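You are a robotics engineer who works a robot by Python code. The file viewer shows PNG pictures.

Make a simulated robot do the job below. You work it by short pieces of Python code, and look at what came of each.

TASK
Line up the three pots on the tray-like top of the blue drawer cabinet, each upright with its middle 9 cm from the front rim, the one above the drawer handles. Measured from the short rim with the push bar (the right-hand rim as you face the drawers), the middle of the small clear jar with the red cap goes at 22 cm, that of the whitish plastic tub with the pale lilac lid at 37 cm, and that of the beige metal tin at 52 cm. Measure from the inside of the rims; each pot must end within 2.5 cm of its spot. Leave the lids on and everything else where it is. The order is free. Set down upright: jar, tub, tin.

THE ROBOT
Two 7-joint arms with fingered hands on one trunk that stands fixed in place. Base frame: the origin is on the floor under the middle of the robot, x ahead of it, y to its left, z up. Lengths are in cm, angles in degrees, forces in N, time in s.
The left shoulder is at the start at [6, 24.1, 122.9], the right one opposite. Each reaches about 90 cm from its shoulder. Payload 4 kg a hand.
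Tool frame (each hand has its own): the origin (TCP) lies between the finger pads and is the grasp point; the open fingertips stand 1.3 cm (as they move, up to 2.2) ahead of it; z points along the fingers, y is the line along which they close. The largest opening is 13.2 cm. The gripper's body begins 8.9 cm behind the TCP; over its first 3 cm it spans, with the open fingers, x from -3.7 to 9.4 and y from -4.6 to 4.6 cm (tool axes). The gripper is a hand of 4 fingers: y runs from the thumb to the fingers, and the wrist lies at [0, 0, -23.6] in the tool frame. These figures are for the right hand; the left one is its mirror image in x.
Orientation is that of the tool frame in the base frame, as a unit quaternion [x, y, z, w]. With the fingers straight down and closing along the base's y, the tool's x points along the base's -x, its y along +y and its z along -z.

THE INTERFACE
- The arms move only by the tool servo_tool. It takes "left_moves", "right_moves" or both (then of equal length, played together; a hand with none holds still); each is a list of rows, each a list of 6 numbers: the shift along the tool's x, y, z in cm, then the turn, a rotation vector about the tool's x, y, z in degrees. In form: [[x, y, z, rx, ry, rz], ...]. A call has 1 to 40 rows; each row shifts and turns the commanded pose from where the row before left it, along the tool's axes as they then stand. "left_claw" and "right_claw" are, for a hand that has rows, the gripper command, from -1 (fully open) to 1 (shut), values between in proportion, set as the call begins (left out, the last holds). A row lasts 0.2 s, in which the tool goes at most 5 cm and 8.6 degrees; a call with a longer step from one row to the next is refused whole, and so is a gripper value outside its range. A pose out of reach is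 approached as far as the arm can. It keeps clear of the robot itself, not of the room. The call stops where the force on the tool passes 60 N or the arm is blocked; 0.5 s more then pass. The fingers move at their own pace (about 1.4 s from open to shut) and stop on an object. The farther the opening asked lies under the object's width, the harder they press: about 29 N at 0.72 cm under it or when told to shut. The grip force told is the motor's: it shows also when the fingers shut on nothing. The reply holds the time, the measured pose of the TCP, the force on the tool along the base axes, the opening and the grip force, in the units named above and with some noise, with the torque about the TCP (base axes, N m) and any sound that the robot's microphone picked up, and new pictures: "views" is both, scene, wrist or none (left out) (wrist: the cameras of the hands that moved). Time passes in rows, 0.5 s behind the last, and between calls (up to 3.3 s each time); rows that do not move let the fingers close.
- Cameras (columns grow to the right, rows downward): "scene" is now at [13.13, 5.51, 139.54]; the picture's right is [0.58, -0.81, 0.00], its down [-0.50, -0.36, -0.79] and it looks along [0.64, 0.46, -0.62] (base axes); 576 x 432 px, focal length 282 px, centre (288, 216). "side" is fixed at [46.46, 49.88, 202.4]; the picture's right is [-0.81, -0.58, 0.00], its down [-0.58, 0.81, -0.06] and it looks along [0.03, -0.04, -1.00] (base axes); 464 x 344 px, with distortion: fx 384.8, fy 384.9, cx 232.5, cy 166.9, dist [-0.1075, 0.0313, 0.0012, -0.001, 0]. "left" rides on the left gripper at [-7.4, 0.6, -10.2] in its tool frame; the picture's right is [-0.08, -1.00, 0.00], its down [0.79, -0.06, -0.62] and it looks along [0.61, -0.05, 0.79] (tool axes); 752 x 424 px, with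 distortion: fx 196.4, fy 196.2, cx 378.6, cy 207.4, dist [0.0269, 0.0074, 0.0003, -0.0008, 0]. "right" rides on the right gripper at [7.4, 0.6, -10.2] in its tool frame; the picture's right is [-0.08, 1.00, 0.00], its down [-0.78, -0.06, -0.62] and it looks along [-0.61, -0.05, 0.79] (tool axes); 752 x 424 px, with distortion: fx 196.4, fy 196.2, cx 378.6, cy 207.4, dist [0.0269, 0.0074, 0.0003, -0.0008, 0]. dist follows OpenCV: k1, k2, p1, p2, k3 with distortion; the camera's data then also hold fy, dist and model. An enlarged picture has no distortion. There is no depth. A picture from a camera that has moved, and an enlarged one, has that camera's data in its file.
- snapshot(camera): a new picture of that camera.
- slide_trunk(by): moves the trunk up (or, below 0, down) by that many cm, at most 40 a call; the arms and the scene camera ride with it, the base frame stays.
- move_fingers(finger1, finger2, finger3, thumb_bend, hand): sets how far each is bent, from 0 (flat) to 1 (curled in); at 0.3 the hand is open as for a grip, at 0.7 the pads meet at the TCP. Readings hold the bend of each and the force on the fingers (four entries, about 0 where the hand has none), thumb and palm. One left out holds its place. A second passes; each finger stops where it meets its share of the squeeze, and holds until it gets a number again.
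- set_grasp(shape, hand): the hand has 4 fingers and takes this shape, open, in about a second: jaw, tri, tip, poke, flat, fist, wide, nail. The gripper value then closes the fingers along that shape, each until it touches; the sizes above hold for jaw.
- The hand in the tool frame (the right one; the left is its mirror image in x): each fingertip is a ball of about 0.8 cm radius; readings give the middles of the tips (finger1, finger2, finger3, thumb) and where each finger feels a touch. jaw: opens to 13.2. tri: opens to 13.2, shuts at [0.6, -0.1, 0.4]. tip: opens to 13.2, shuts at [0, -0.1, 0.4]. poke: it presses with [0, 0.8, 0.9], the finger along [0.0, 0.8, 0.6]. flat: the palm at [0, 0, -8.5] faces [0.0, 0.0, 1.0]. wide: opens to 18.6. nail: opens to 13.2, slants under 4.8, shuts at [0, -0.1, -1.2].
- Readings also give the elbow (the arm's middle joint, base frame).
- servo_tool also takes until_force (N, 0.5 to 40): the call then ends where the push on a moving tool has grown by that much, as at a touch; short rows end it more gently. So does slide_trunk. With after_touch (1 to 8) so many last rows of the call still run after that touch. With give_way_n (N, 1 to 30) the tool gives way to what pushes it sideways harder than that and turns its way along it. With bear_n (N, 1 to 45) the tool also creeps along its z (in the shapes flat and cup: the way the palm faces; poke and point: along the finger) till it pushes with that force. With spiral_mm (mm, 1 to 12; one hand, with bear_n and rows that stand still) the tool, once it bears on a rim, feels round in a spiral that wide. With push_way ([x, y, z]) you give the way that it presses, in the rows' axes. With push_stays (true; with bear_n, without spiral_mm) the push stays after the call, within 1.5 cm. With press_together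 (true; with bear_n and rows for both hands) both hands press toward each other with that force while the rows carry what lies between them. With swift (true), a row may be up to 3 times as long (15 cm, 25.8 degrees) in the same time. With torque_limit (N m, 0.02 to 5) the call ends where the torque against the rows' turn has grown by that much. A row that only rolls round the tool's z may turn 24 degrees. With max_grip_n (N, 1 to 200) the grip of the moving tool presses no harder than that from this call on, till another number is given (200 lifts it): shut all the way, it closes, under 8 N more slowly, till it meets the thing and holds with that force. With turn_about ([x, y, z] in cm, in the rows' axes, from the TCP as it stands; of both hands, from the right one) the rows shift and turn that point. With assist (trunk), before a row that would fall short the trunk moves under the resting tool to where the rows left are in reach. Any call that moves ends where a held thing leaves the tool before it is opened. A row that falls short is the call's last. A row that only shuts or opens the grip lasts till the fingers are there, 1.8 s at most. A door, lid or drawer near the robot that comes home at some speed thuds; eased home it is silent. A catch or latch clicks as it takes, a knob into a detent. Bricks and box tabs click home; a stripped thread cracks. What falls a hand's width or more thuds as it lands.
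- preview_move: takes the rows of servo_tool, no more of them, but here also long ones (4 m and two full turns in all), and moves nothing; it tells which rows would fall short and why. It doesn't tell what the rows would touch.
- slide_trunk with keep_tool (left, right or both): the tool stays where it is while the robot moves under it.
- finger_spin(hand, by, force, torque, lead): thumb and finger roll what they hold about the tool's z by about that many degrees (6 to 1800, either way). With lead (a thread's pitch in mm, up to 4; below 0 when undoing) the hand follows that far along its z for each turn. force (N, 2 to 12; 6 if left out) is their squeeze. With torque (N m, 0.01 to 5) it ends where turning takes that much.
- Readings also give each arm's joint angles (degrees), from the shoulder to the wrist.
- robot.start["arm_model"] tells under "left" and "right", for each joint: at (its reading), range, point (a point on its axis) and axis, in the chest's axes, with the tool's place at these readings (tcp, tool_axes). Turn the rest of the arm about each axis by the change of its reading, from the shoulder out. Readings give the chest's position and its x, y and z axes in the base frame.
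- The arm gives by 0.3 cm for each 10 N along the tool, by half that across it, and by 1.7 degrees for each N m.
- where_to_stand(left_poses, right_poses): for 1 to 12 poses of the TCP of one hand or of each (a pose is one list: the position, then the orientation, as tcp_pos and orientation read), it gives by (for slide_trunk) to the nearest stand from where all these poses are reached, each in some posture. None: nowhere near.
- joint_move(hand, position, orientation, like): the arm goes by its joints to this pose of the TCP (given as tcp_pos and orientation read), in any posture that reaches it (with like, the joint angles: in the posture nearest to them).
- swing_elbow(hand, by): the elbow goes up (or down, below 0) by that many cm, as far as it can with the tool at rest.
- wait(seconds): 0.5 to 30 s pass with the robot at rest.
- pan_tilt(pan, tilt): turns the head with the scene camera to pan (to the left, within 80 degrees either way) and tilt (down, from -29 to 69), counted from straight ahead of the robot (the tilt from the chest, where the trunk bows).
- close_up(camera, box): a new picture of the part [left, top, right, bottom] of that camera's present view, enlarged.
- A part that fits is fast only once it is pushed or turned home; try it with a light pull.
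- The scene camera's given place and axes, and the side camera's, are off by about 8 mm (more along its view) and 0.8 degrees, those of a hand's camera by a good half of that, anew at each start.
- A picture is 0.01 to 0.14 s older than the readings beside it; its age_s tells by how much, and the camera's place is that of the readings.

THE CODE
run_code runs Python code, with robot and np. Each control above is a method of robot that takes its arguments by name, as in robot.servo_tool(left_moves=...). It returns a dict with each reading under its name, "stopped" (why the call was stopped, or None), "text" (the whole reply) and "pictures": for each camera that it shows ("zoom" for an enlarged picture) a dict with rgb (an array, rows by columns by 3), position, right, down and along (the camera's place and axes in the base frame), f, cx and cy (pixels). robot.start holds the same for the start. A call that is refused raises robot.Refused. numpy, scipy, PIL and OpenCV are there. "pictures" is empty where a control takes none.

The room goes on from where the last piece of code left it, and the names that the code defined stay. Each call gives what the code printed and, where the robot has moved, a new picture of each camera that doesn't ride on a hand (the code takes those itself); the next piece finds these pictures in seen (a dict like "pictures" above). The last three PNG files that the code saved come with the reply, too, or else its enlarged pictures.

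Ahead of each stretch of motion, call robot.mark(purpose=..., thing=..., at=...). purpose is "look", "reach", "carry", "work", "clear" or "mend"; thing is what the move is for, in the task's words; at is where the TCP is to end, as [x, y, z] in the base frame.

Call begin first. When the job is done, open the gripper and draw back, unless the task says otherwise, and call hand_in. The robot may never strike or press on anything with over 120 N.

Request:
begin()

```text
The code runs in /workdir/runs/start0.
time_s: 0.0
left_tcp_pos: [32.08, 39.13, 116.89]
left_orientation: [0.001, 1.0, -0.001, 0.0]
left_ft_force: [0.2, 0.0, -0.2]
left_moment: [-0.01, 0.0, -0.01]
left_width: 13.18
left_gripper_force: 0.0
left_shape: jaw
left_bend: [0.3, 0.3, 0.3, 0.3]
left_finger forces: [0.0, 0.0, 0.1, 0.0, 0.0, 0.0]
left_fingertips: [[-2.29, 7.39, 0.51], [-0.03, 7.43, 0.46], [2.32, 7.42, 0.5], [-0.02, -7.63, 0.38]]
left_joint angles: [169.6, -16.8, -44.3, 127.3, 24.9, -57.7, 33.2]
left_elbow: [15.28, 16.28, 155.03]
right_tcp_pos: [45.52, 7.18, 126.28]
right_orientation: [0.0, 1.0, -0.001, 0.0]
right_ft_force: [-0.6, 0.7, -0.3]
right_moment: [-0.05, 0.02, 0.01]
right_width: 13.18
right_gripper_force: 0.0
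right_shape: jaw
right_bend: [0.3, 0.3, 0.3, 0.3]
right_finger forces: [0.0, 0.0, 0.0, 0.0, 0.0, 0.1]
right_fingertips: [[2.36, 7.4, 0.54], [0.06, 7.33, 0.45], [-2.33, 7.41, 0.45], [-0.1, -7.54, 0.44]]
right_joint angles: [150.6, -7.3, 52.9, 71.4, -20.9, -83.5, -37.3]
right_elbow: [25.36, -17.33, 150.68]
trunk travel left (down, up): [-24.1, 11.0]
chest position: [4.0, 0.16, 123.0]
chest axes: [[0.9992, 0.0, -0.0397], [0.0, 1.0, 0.0], [0.0397, 0.0, 0.9992]]
head pan, tilt: [35.7, 38.1]
at 0 s; pictures: scene, side
```

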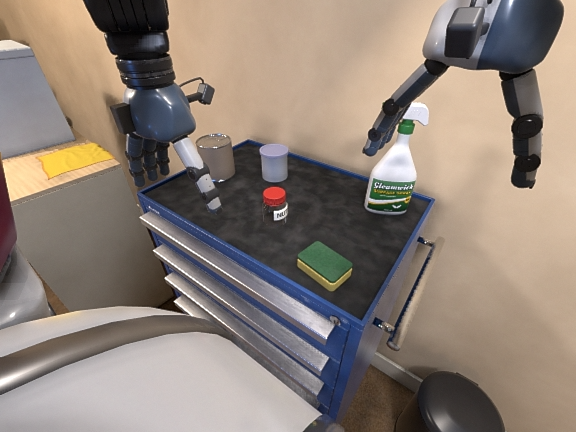

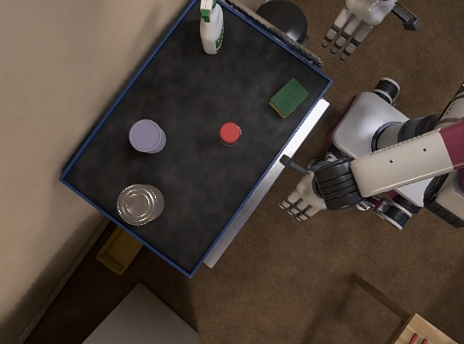

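```python
import numpy as np, cv2
from PIL import Image
print(robot.start.keys())
for k,p in robot.start['pictures'].items():
    print(k,{a:(b if a!='rgb' else b.shape) for a,b in p.items()})
print(robot.start['arm_model'])
S0=robot.start['pictures']
for k in S0:
    Image.fromarray(S0[k]['rgb']).resize((S0[k]['rgb'].shape[1]*3,S0[k]['rgb'].shape[0]*3),Image.BICUBIC).save(f'{k}0.png')
```

```text
dict_keys(['stopped', 'text', 'time_s', 'left_tcp_pos', 'left_orientation', 'left_ft_force', 'left_moment', 'left_width', 'left_gripper_force', 'left_shape', 'left_bend', 'left_finger forces', 'left_fingertips', 'left_joint angles', 'left_elbow', 'right_tcp_pos', 'right_orientation', 'right_ft_force', 'right_moment', 'right_width', 'right_gripper_force', 'right_shape', 'right_bend', 'right_finger forces', 'right_fingertips', 'right_joint angles', 'right_elbow', 'trunk travel left (down, up)', 'chest position', 'chest axes', 'head pan, tilt', 'pictures', 'arm_model'])
scene {'position': array([ 13.13,   5.51, 139.54]), 'right': array([ 0.5832, -0.8123,  0.    ]), 'down': array([-0.5017, -0.3602, -0.7865]), 'along': array([ 0.6389,  0.4587, -0.6176]), 'f': 282.1, 'cx': 288.0, 'cy': 216.0, 'age_s': 0.027, 'rgb': (432, 576, 3)}
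right {'position': array([ 38.11,   7.77, 136.49]), 'right': array([7.860e-02, 9.969e-01, 3.000e-04]), 'down': array([ 0.7845, -0.0621,  0.617 ]), 'along': array([ 0.6151, -0.0482, -0.7869]), 'f': 196.4, 'cx': 378.6, 'cy': 207.4, 'fy': 196.2, 'dist': array([ 0.0269,  0.0074,  0.0003, -0.0008,  0.    ]), 'model': 'radial', 'age_s': 0.033, 'rgb': (424, 752, 3)}
left {'position': array([ 39.48,  39.55, 126.96]), 'right': array([ 7.71e-02, -9.97e-01, -9.00e-04]), 'down': array([-0.7848, -0.0612,  0.6168]), 'along': array([-0.615 , -0.0469, -0.7871]), 'f': 196.4, 'cx': 378.6, 'cy': 207.4, 'fy': 196.2, 'dist': array([ 0.0269,  0.0074,  0.0003, -0.0008,  0.    ]), 'model': 'radial', 'age_s': 0.025, 'rgb': (424, 752, 3)}
side {'position': array([ 46.46,  49.88, 202.4 ]), 'right': array([-0.8111, -0.585 ,  0.    ]), 'down': array([-0.5841,  0.8098, -0.0554]), 'along': array([ 0.0324, -0.0449, -0.9985]), 'f': 384.8, 'cx': 232.5, 'cy': 166.9, 'fy': 384.9, 'dist': array([-0.1075,  0.0313,  0.0012, -0.001 ,  0.    ]), 'model': 'radial', 'age_s': 0.072, 'rgb': (344, 464, 3)}
{'left': {'at': [169.55, -16.77, -44.31, 127.29, 24.89, -57.65, 33.2], 'range': [[-66.0, 170.0], [-23.0, 147.0], [-147.0, 147.0], [2.0, 144.0], [-164.0, 164.0], [-115.0, 115.0], [-172.0, 172.0]], 'point': [[2.0, 17.02, 0.0], [2.0, 24.12, 0.0], [3.79, 21.15, 9.69], [10.21, 16.25, 32.52], [16.9, 23.95, 29.7], [27.32, 39.18, 18.58], [27.54, 39.18, 13.08]], 'axis': [[0.0, -1.0, 0.0], [-0.9834, 0.0, 0.1813], [-0.1736, 0.2885, -0.9416], [-0.6495, 0.6852, 0.3297], [-0.4837, -0.7069, 0.5161], [0.8361, -0.5476, 0.0336], [-0.0401, 0.0, 0.9992]], 'slides': [False, False, False, False, False, False, False], 'tcp': [28.27, 39.18, -5.04], 'tool_axes': [[-0.9992, 0.0001, -0.0401], [0.0001, 1.0, 0.0], [0.0401, 0.0, -0.9992]]}, 'right':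 {'at': [150.59, -7.29, 52.92, 71.4, -20.86, -83.53, -37.29], 'range': [[-66.0, 170.0], [-23.0, 147.0], [-147.0, 147.0], [2.0, 144.0], [-164.0, 164.0], [-115.0, 115.0], [-172.0, 172.0]], 'point': [[2.0, -17.02, 0.0], [2.0, -24.12, 0.0], [7.02, -22.81, 8.9], [20.17, -17.36, 28.49], [27.25, -9.74, 30.45], [40.31, 7.28, 28.54], [40.53, 7.28, 23.04]], 'axis': [[0.0, -1.0, 0.0], [0.8711, 0.0, -0.4911], [0.4871, 0.1269, 0.8641], [-0.7325, 0.5981, 0.3251], [0.6061, 0.7905, -0.0887], [0.7949, -0.6059, 0.0315], [0.0396, 0.0001, -0.9992]], 'slides': [False, False, False, False, False, False, False], 'tcp': [41.25, 7.29, 4.92], 'tool_axes': [[-0.9992, 0.0001, -0.0396], [0.0001, 1.0, 0.0001], [0.0396, 0.0001, -0.9992]]}}
at 0 s; pictures: scene0.png, side0.png
```

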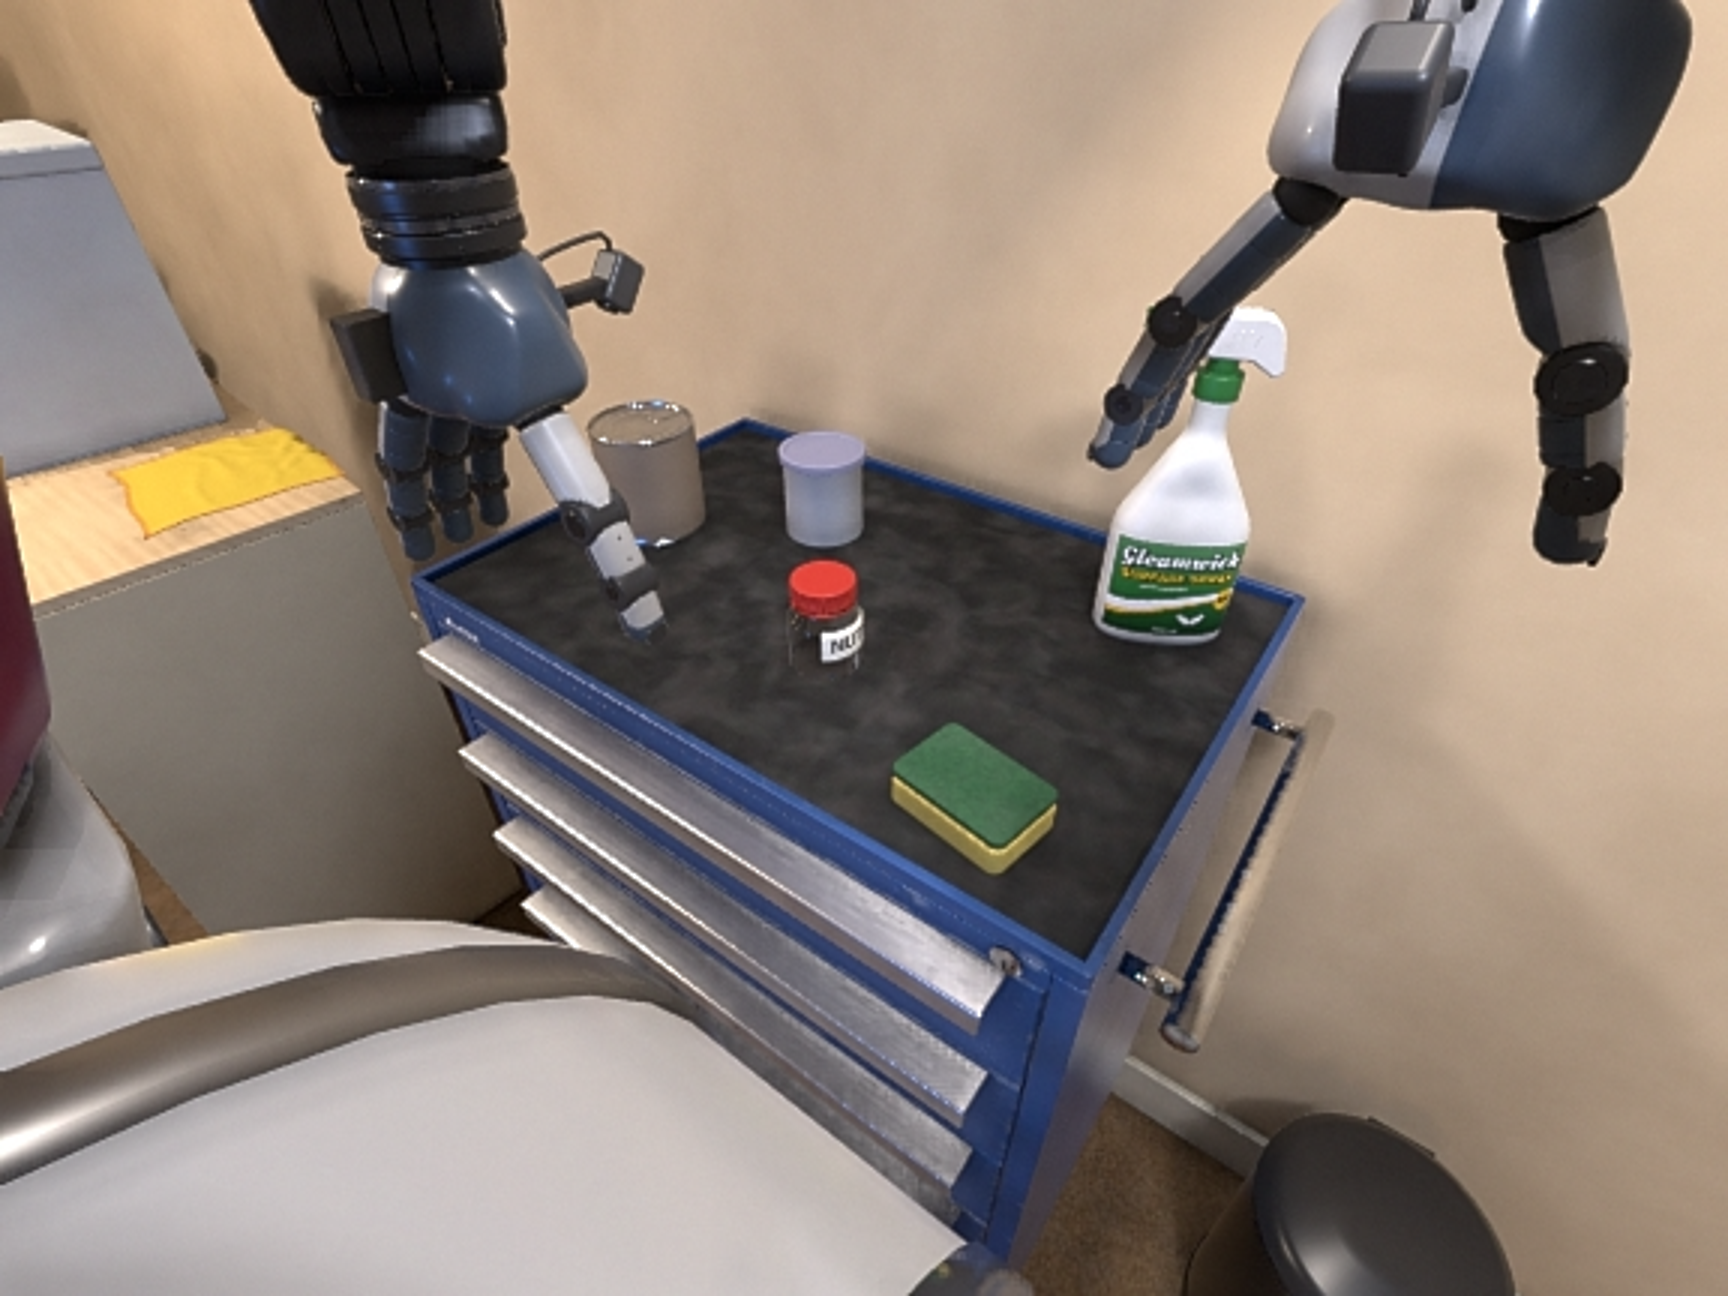

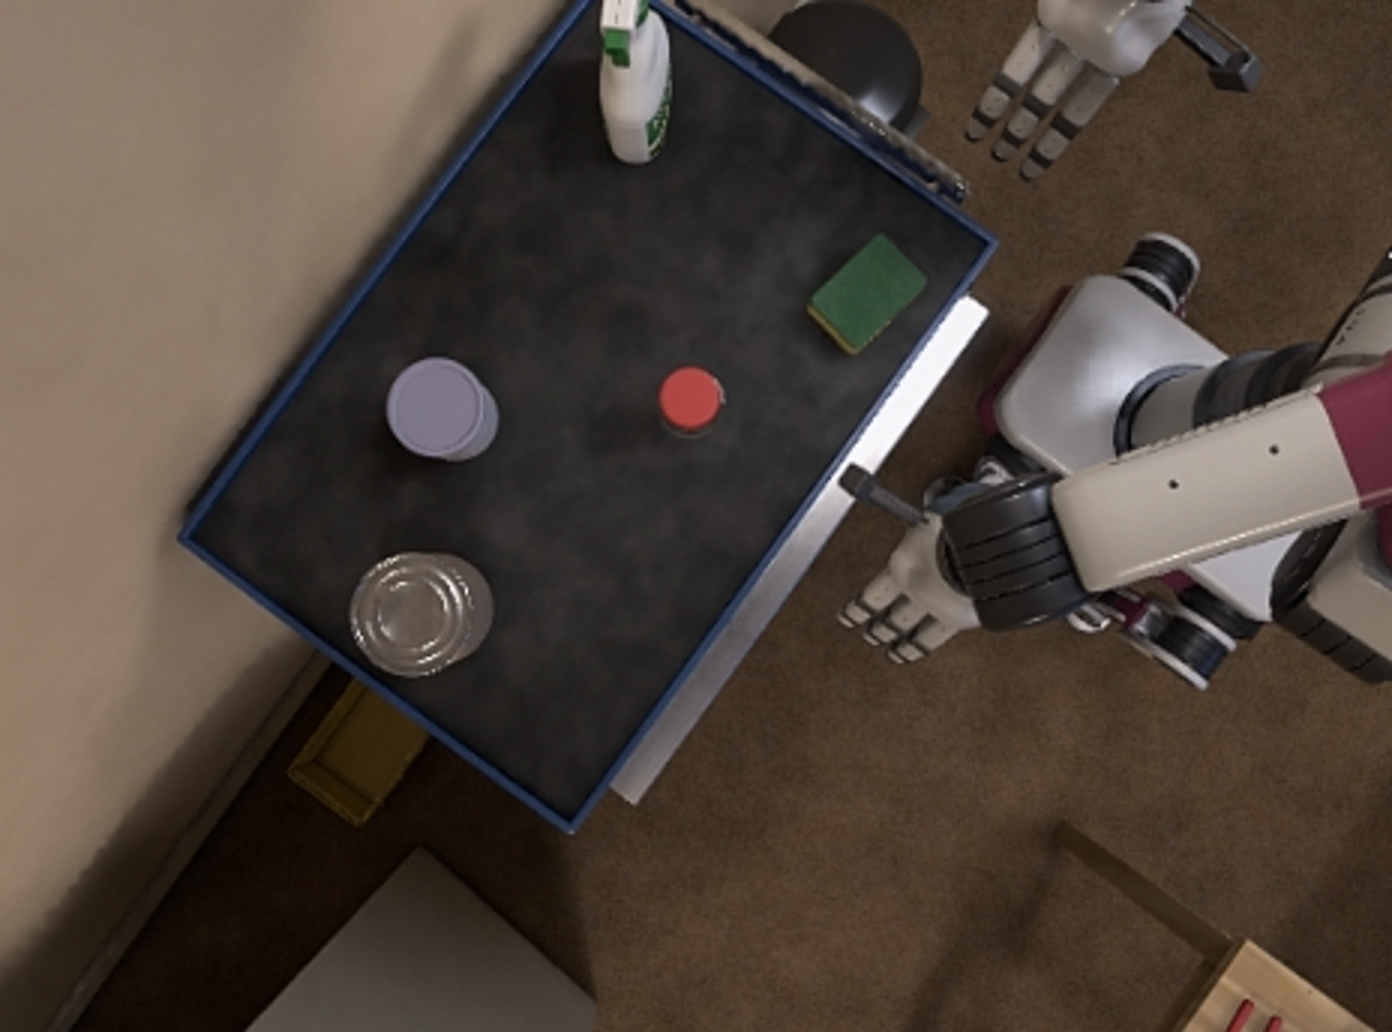

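```python
for k in ['left','right']:
    Image.fromarray(S0[k]['rgb']).resize((S0[k]['rgb'].shape[1]*2,S0[k]['rgb'].shape[0]*2),Image.BICUBIC).save(f'{k}0.png')
```

```text
at 0 s; pictures: left0.png, right0.png
```

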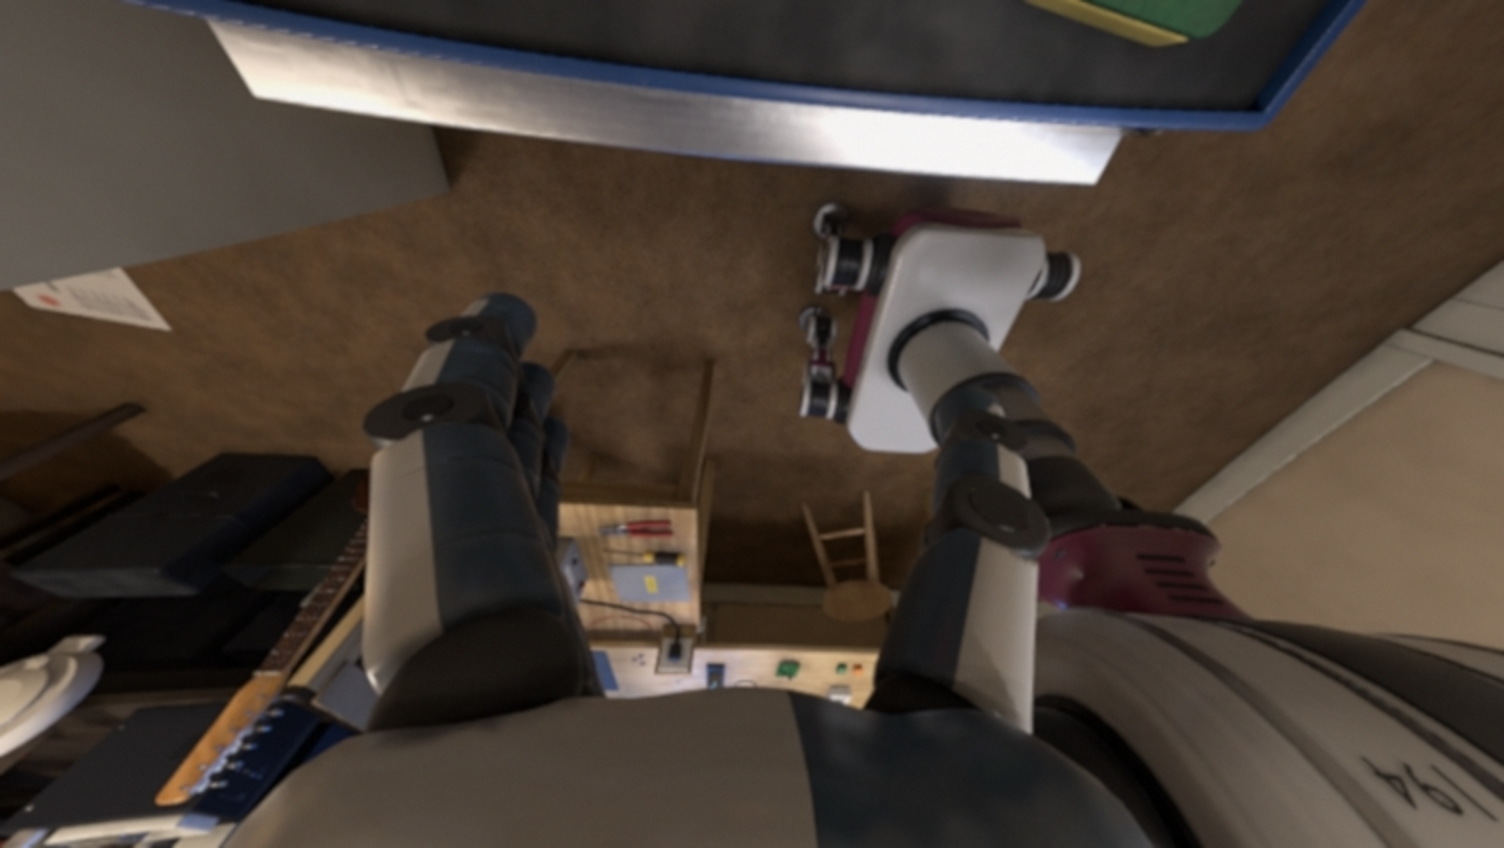

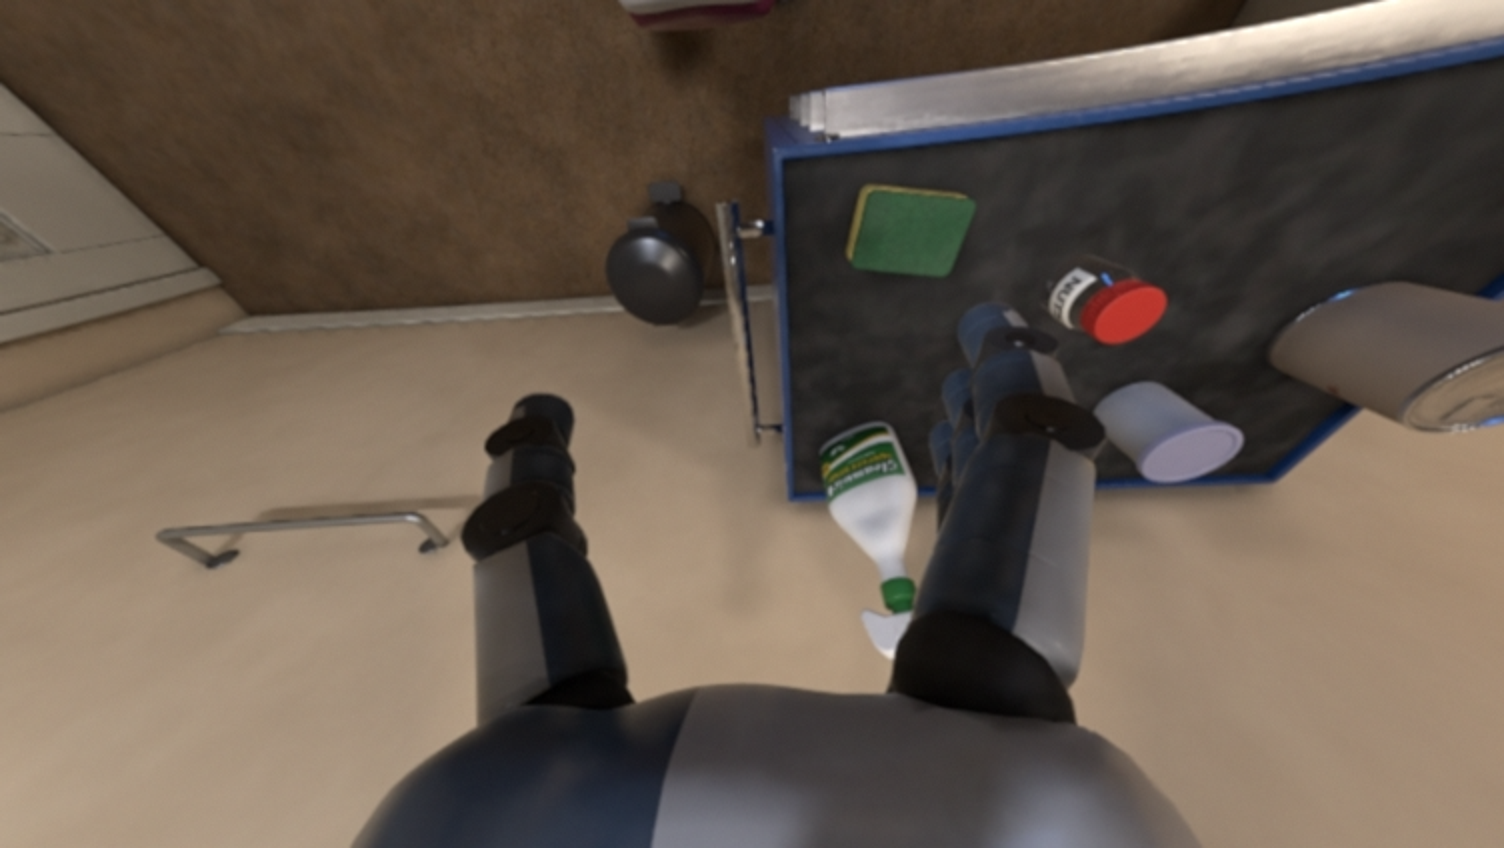

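```python
Z={}
def cu(name,cam,box):
    r=robot.close_up(camera=cam,box=box)
    p=r['pictures']['zoom']; Z[name]=p
    Image.fromarray(p['rgb']).save(name+'.png')
    print(name,{a:(b if a!='rgb' else b.shape) for a,b in p.items()})
    return p
cu('sc_pots','scene',[180,120,324,228])
cu('sc_left','scene',[120,125,264,233])
cu('sc_right','scene',[280,170,490,340])
```

```text
sc_pots {'position': array([ 13.13,   5.51, 139.54]), 'right': array([ 0.5832, -0.8123,  0.    ]), 'down': array([-0.5017, -0.3602, -0.7865]), 'along': array([ 0.6389,  0.4587, -0.6176]), 'f': 1128.4, 'cx': 432.0, 'cy': 384.0, 'age_s': 0.027, 'rgb': (432, 576, 3)}
sc_left {'position': array([ 13.13,   5.51, 139.54]), 'right': array([ 0.5832, -0.8123,  0.    ]), 'down': array([-0.5017, -0.3602, -0.7865]), 'along': array([ 0.6389,  0.4587, -0.6176]), 'f': 1128.4, 'cx': 672.0, 'cy': 364.0, 'age_s': 0.027, 'rgb': (432, 576, 3)}
sc_right {'position': array([ 13.13,   5.51, 139.54]), 'right': array([ 0.5832, -0.8123,  0.    ]), 'down': array([-0.5017, -0.3602, -0.7865]), 'along': array([ 0.6389,  0.4587, -0.6176]), 'f': 716.8, 'cx': 41.5, 'cy': 116.9, 'age_s': 0.027, 'rgb': (432, 576, 3)}
at 0 s; pictures: sc_pots.png, sc_left.png, sc_right.png
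```

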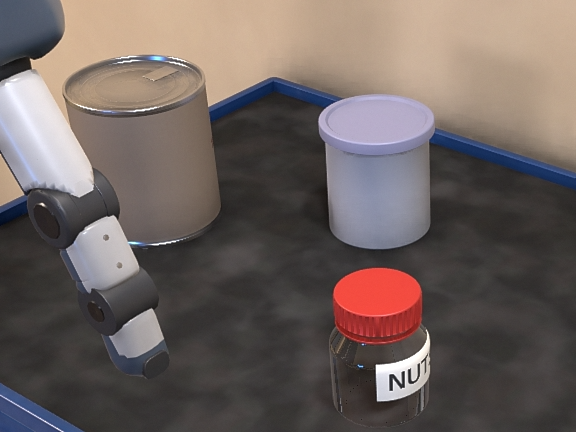

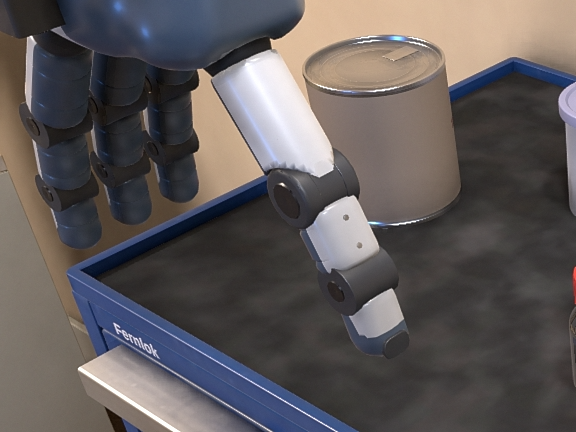

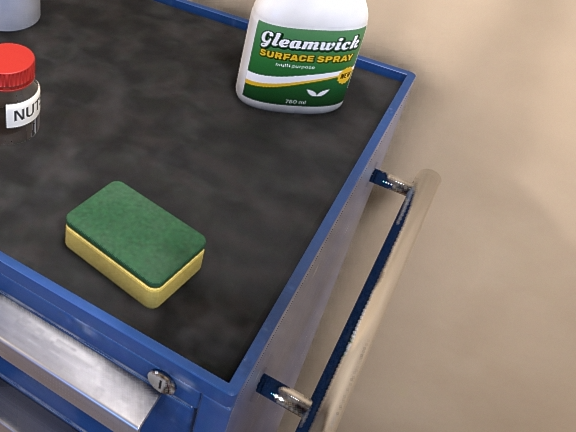

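```python
def cu(name,cam,box,up=2):
    r=robot.close_up(camera=cam,box=box)
    p=r['pictures']['zoom']; Z[name]=p
    im=Image.fromarray(p['rgb'])
    im.resize((im.width*up,im.height*up),Image.BICUBIC).save(name+'.png')
    print(name,{a:(b if a!='rgb' else b.shape) for a,b in p.items() if a in('f','cx','cy','rgb','along','position')})
    return p
cu('sd_a','side',[45,105,215,231])
cu('sd_b','side',[200,50,350,161])
cu('sd_c','side',[110,175,260,286])
```

```text
sd_a {'position': array([ 46.46,  49.88, 202.4 ]), 'along': array([ 0.0324, -0.0449, -0.9985]), 'f': 1019.8, 'cx': 510.2, 'cy': 171.2, 'rgb': (348, 464, 3)}
sd_b {'position': array([ 46.46,  49.88, 202.4 ]), 'along': array([ 0.0324, -0.0449, -0.9985]), 'f': 1167.1, 'cx': 99.6, 'cy': 364.0, 'rgb': (348, 464, 3)}
sd_c {'position': array([ 46.46,  49.88, 202.4 ]), 'along': array([ 0.0324, -0.0449, -0.9985]), 'f': 1169.7, 'cx': 379.5, 'cy': -22.7, 'rgb': (348, 464, 3)}
at 0 s; pictures: sd_a.png, sd_b.png, sd_c.png
```

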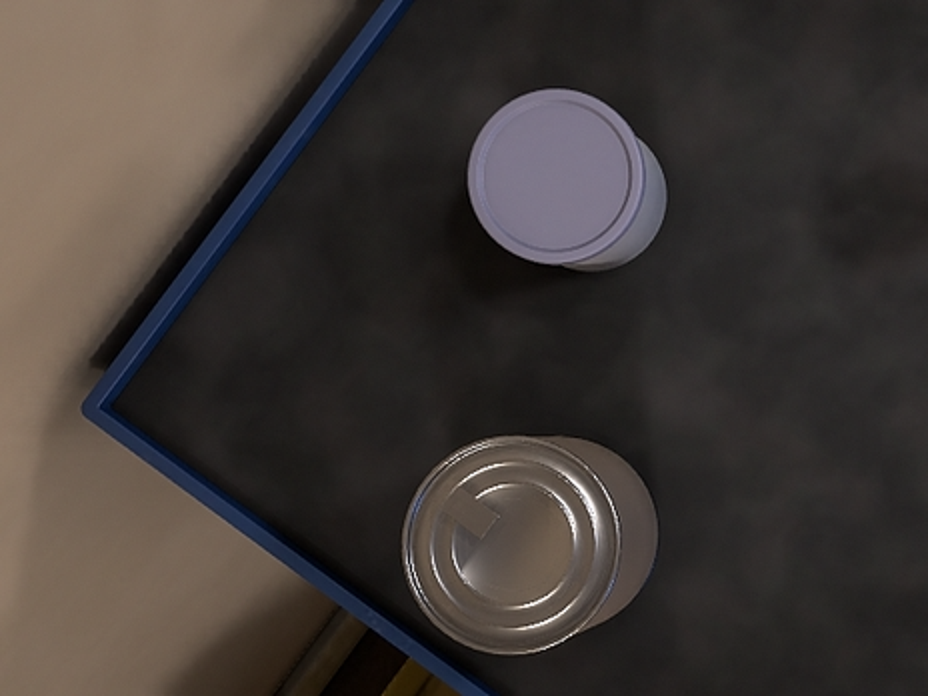

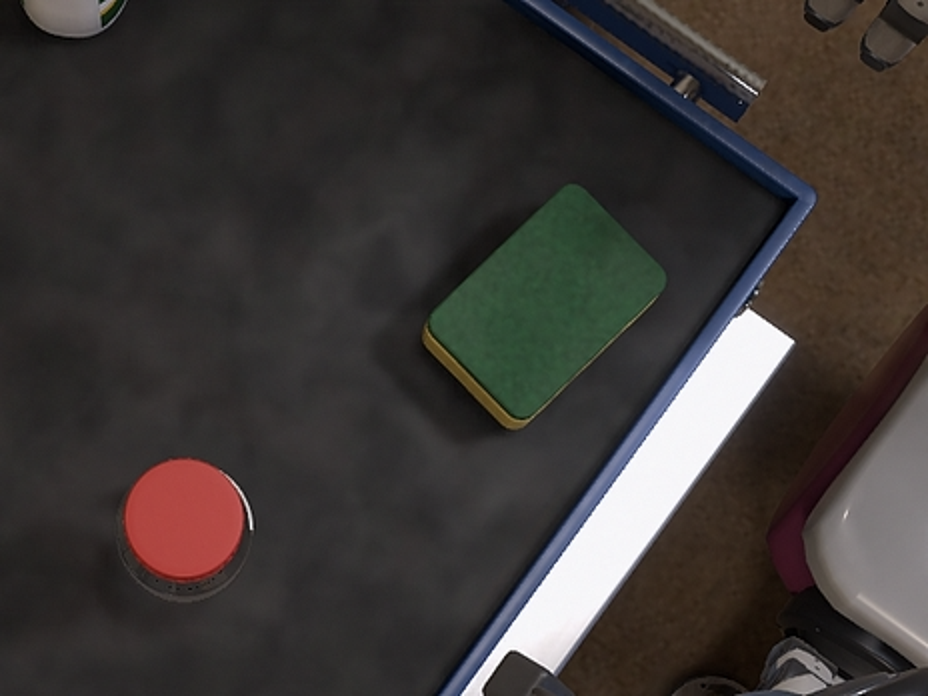

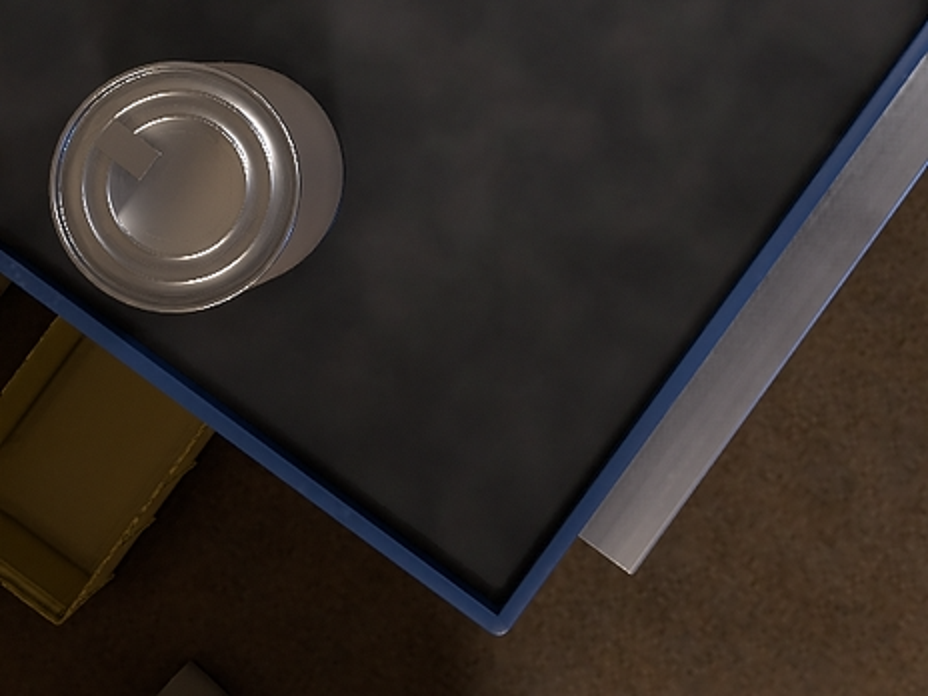

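```python
def ray(p,u,v):
    x=(u-p['cx'])/p['f']; y=(v-p['cy'])/p.get('fy',p['f'])
    if 'dist' in p and p['dist'] is not None:
        K=np.eye(3)
        pt=cv2.undistortPointsIter(np.array([[[x,y]]],float),K,np.array(p['dist'],float),None,None,(cv2.TERM_CRITERIA_COUNT|cv2.TERM_CRITERIA_EPS,100,1e-10))[0,0]
        x,y=pt
    d=x*np.array(p['right'])+y*np.array(p['down'])+np.array(p['along'])
    return np.array(p['position'],float),d/np.linalg.norm(d)
def proj(p,P):
    P=np.atleast_2d(P)-np.array(p['position'])
    z=P@np.array(p['along']); x=P@np.array(p['right'])/z; y=P@np.array(p['down'])/z
    if 'dist' in p and p['dist'] is not None:
        k1,k2,p1,p2,k3=p['dist']; r2=x*x+y*y; s=1+k1*r2+k2*r2*r2+k3*r2**3
        x,y=x*s+2*p1*x*y+p2*(r2+2*x*x), y*s+p1*(r2+2*y*y)+2*p2*x*y
    return np.stack([x*p['f']+p['cx'],y*p.get('fy',p['f'])+p['cy']],1)
def tri(*obs):
    A=np.zeros((3,3));b=np.zeros(3);R=[]
    for p,u,v in obs:
        o,d=ray(p,u,v); M=np.eye(3)-np.outer(d,d); A+=M;b+=M@o;R.append((o,M))
    X=np.linalg.solve(A,b)
    return X.round(2),[round(float(np.linalg.norm(M@(X-o))),2) for o,M in R]
def onz(p,u,v,z):
    o,d=ray(p,u,v); return (o+d*(z-o[2])/d[2])
print('FR inner',tri((Z['sc_right'],229,382),(Z['sd_b'],797/2,199/2)), tri((Z['sc_right'],229,382),(Z['sd_b'],797/2,199/2),(S0['right'],783/2,159/2),(S0['left'],1258/2,110/2)))
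print('FL inner',tri((Z['sc_left'],81,269),(Z['sd_c'],498/2,613/2)))
print('BL inner',tri((Z['sc_left'],515,63),(Z['sd_a'],103/2,406/2)), tri((Z['sc_left'],515,63),(Z['sd_a'],103/2,406/2),(S0['right'],1272/2,480/2)))
print('jar',tri((Z['sc_pots'],377.5,292),(Z['sd_b'],184/2,518/2)),tri((Z['sc_pots'],377.5,292),(Z['sd_b'],184/2,518/2),(S0['right'],1130/2,315/2)))
print('tub',tri((Z['sc_pots'],376,118),(Z['sd_a'],555/2,176/2)),tri((Z['sc_pots'],376,118),(Z['sd_a'],555/2,176/2),(S0['right'],1192/2,452/2)))
print('tin',tri((Z['sc_pots'],134,83),(Z['sd_a'],512/2,545/2)))
cu('r_a','right',[360,40,600,200])
cu('r_b','right',[520,110,752,260])
cu('l_a','left',[480,0,720,120])
```

```text
FR inner (array([41.55, 10.25, 97.63]), [0.63, 0.63]) (array([41.46, 10.09, 96.95]), [0.71, 0.75, 0.65, 1.03])
FL inner (array([42.07, 75.69, 97.18]), [0.1, 0.1])
BL inner (array([86.37, 75.84, 96.5 ]), [0.28, 0.28]) (array([86.36, 75.83, 96.57]), [0.29, 0.27, 0.06])
jar (array([ 55.08,  38.92, 104.22]), [0.42, 0.42]) (array([ 55.2 ,  38.85, 103.95]), [0.56, 0.33, 0.27])
tub (array([ 72.23,  52.39, 104.69]), [0.41, 0.41]) (array([ 72.24,  52.39, 104.45]), [0.43, 0.45, 0.25])
tin (array([ 63.11,  67.3 , 106.72]), [0.22, 0.22])
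r_a {'position': array([ 38.11,   7.77, 136.49]), 'along': array([ 0.6151, -0.0482, -0.7869]), 'f': 527.0, 'cx': 115.1, 'cy': 439.9, 'rgb': (421, 752, 3)}
r_b {'position': array([ 38.11,   7.77, 136.49]), 'along': array([ 0.6151, -0.0482, -0.7869]), 'f': 561.4, 'cx': -293.6, 'cy': 272.7, 'rgb': (421, 752, 3)}
l_a {'position': array([ 39.48,  39.55, 126.96]), 'along': array([-0.615 , -0.0469, -0.7871]), 'f': 686.9, 'cx': -329.4, 'cy': 695.1, 'rgb': (421, 752, 3)}
at 0 s; pictures: r_a.png, r_b.png, l_a.png
```

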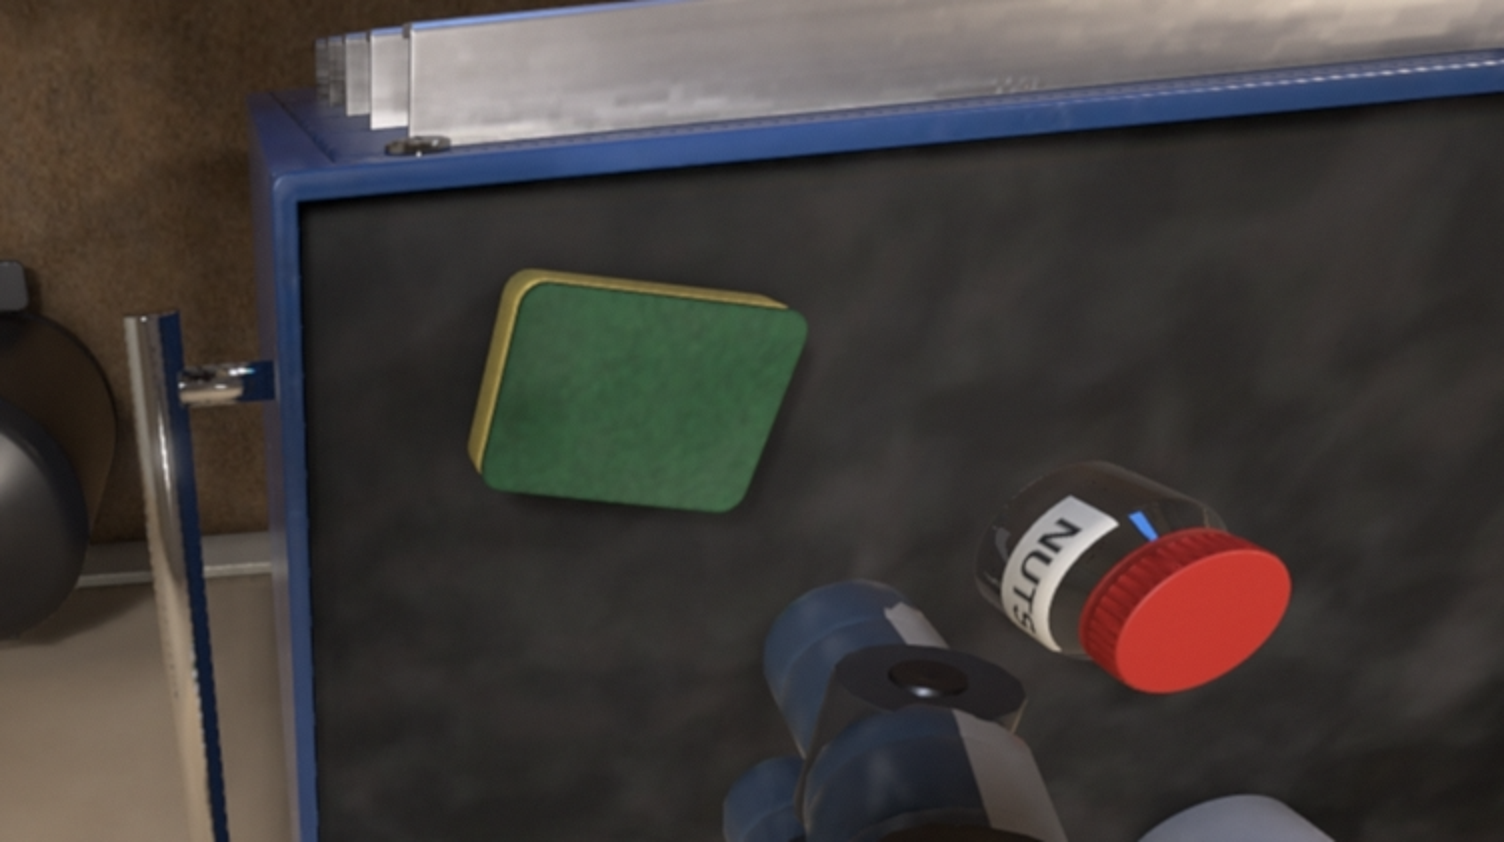

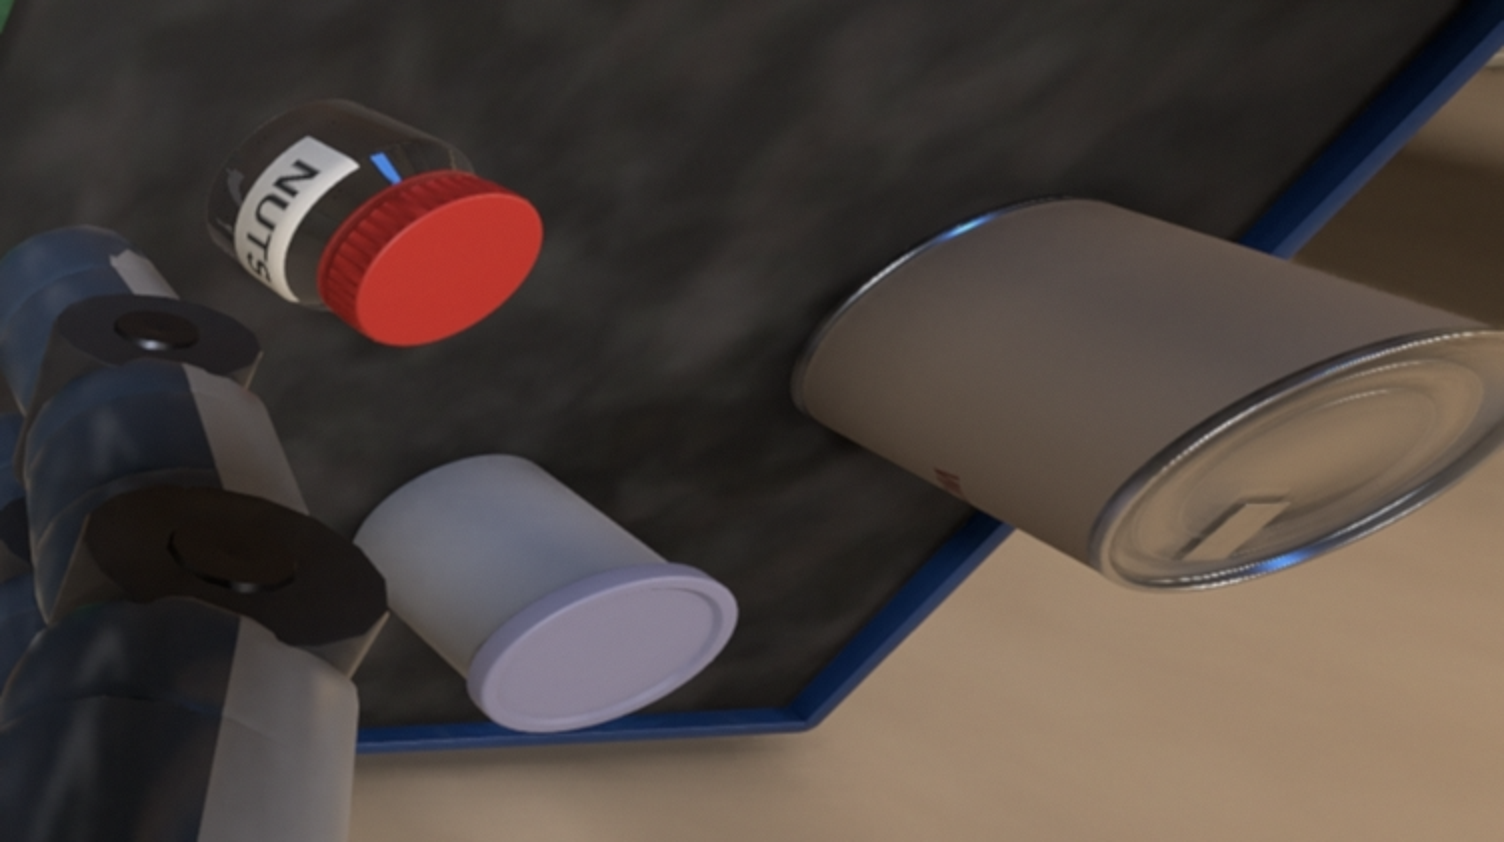

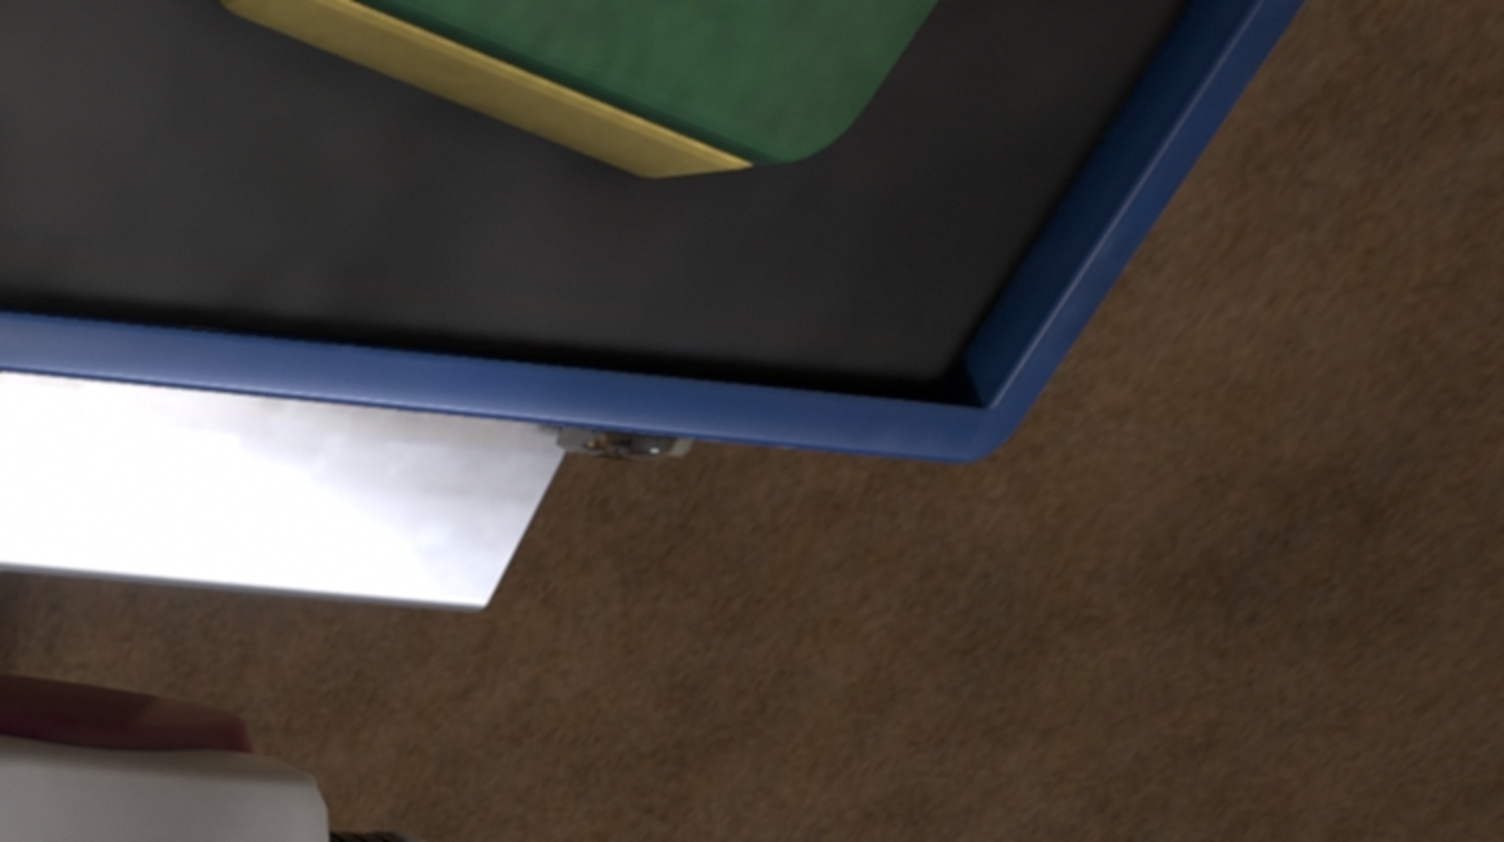

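```python
cu('sc_FL','scene',[120,165,216,237])
cu('sc_BL','scene',[190,120,286,192])
cu('sc_FR','scene',[296,270,392,342])
```

```text
sc_FL {'position': array([ 13.13,   5.51, 139.54]), 'along': array([ 0.6389,  0.4587, -0.6176]), 'f': 1692.6, 'cx': 1008.0, 'cy': 306.0, 'rgb': (432, 576, 3)}
sc_BL {'position': array([ 13.13,   5.51, 139.54]), 'along': array([ 0.6389,  0.4587, -0.6176]), 'f': 1692.6, 'cx': 588.0, 'cy': 576.0, 'rgb': (432, 576, 3)}
sc_FR {'position': array([ 13.13,   5.51, 139.54]), 'along': array([ 0.6389,  0.4587, -0.6176]), 'f': 1692.6, 'cx': -48.0, 'cy': -324.0, 'rgb': (432, 576, 3)}
at 0 s; pictures: sc_FL.png, sc_BL.png, sc_FR.png
```

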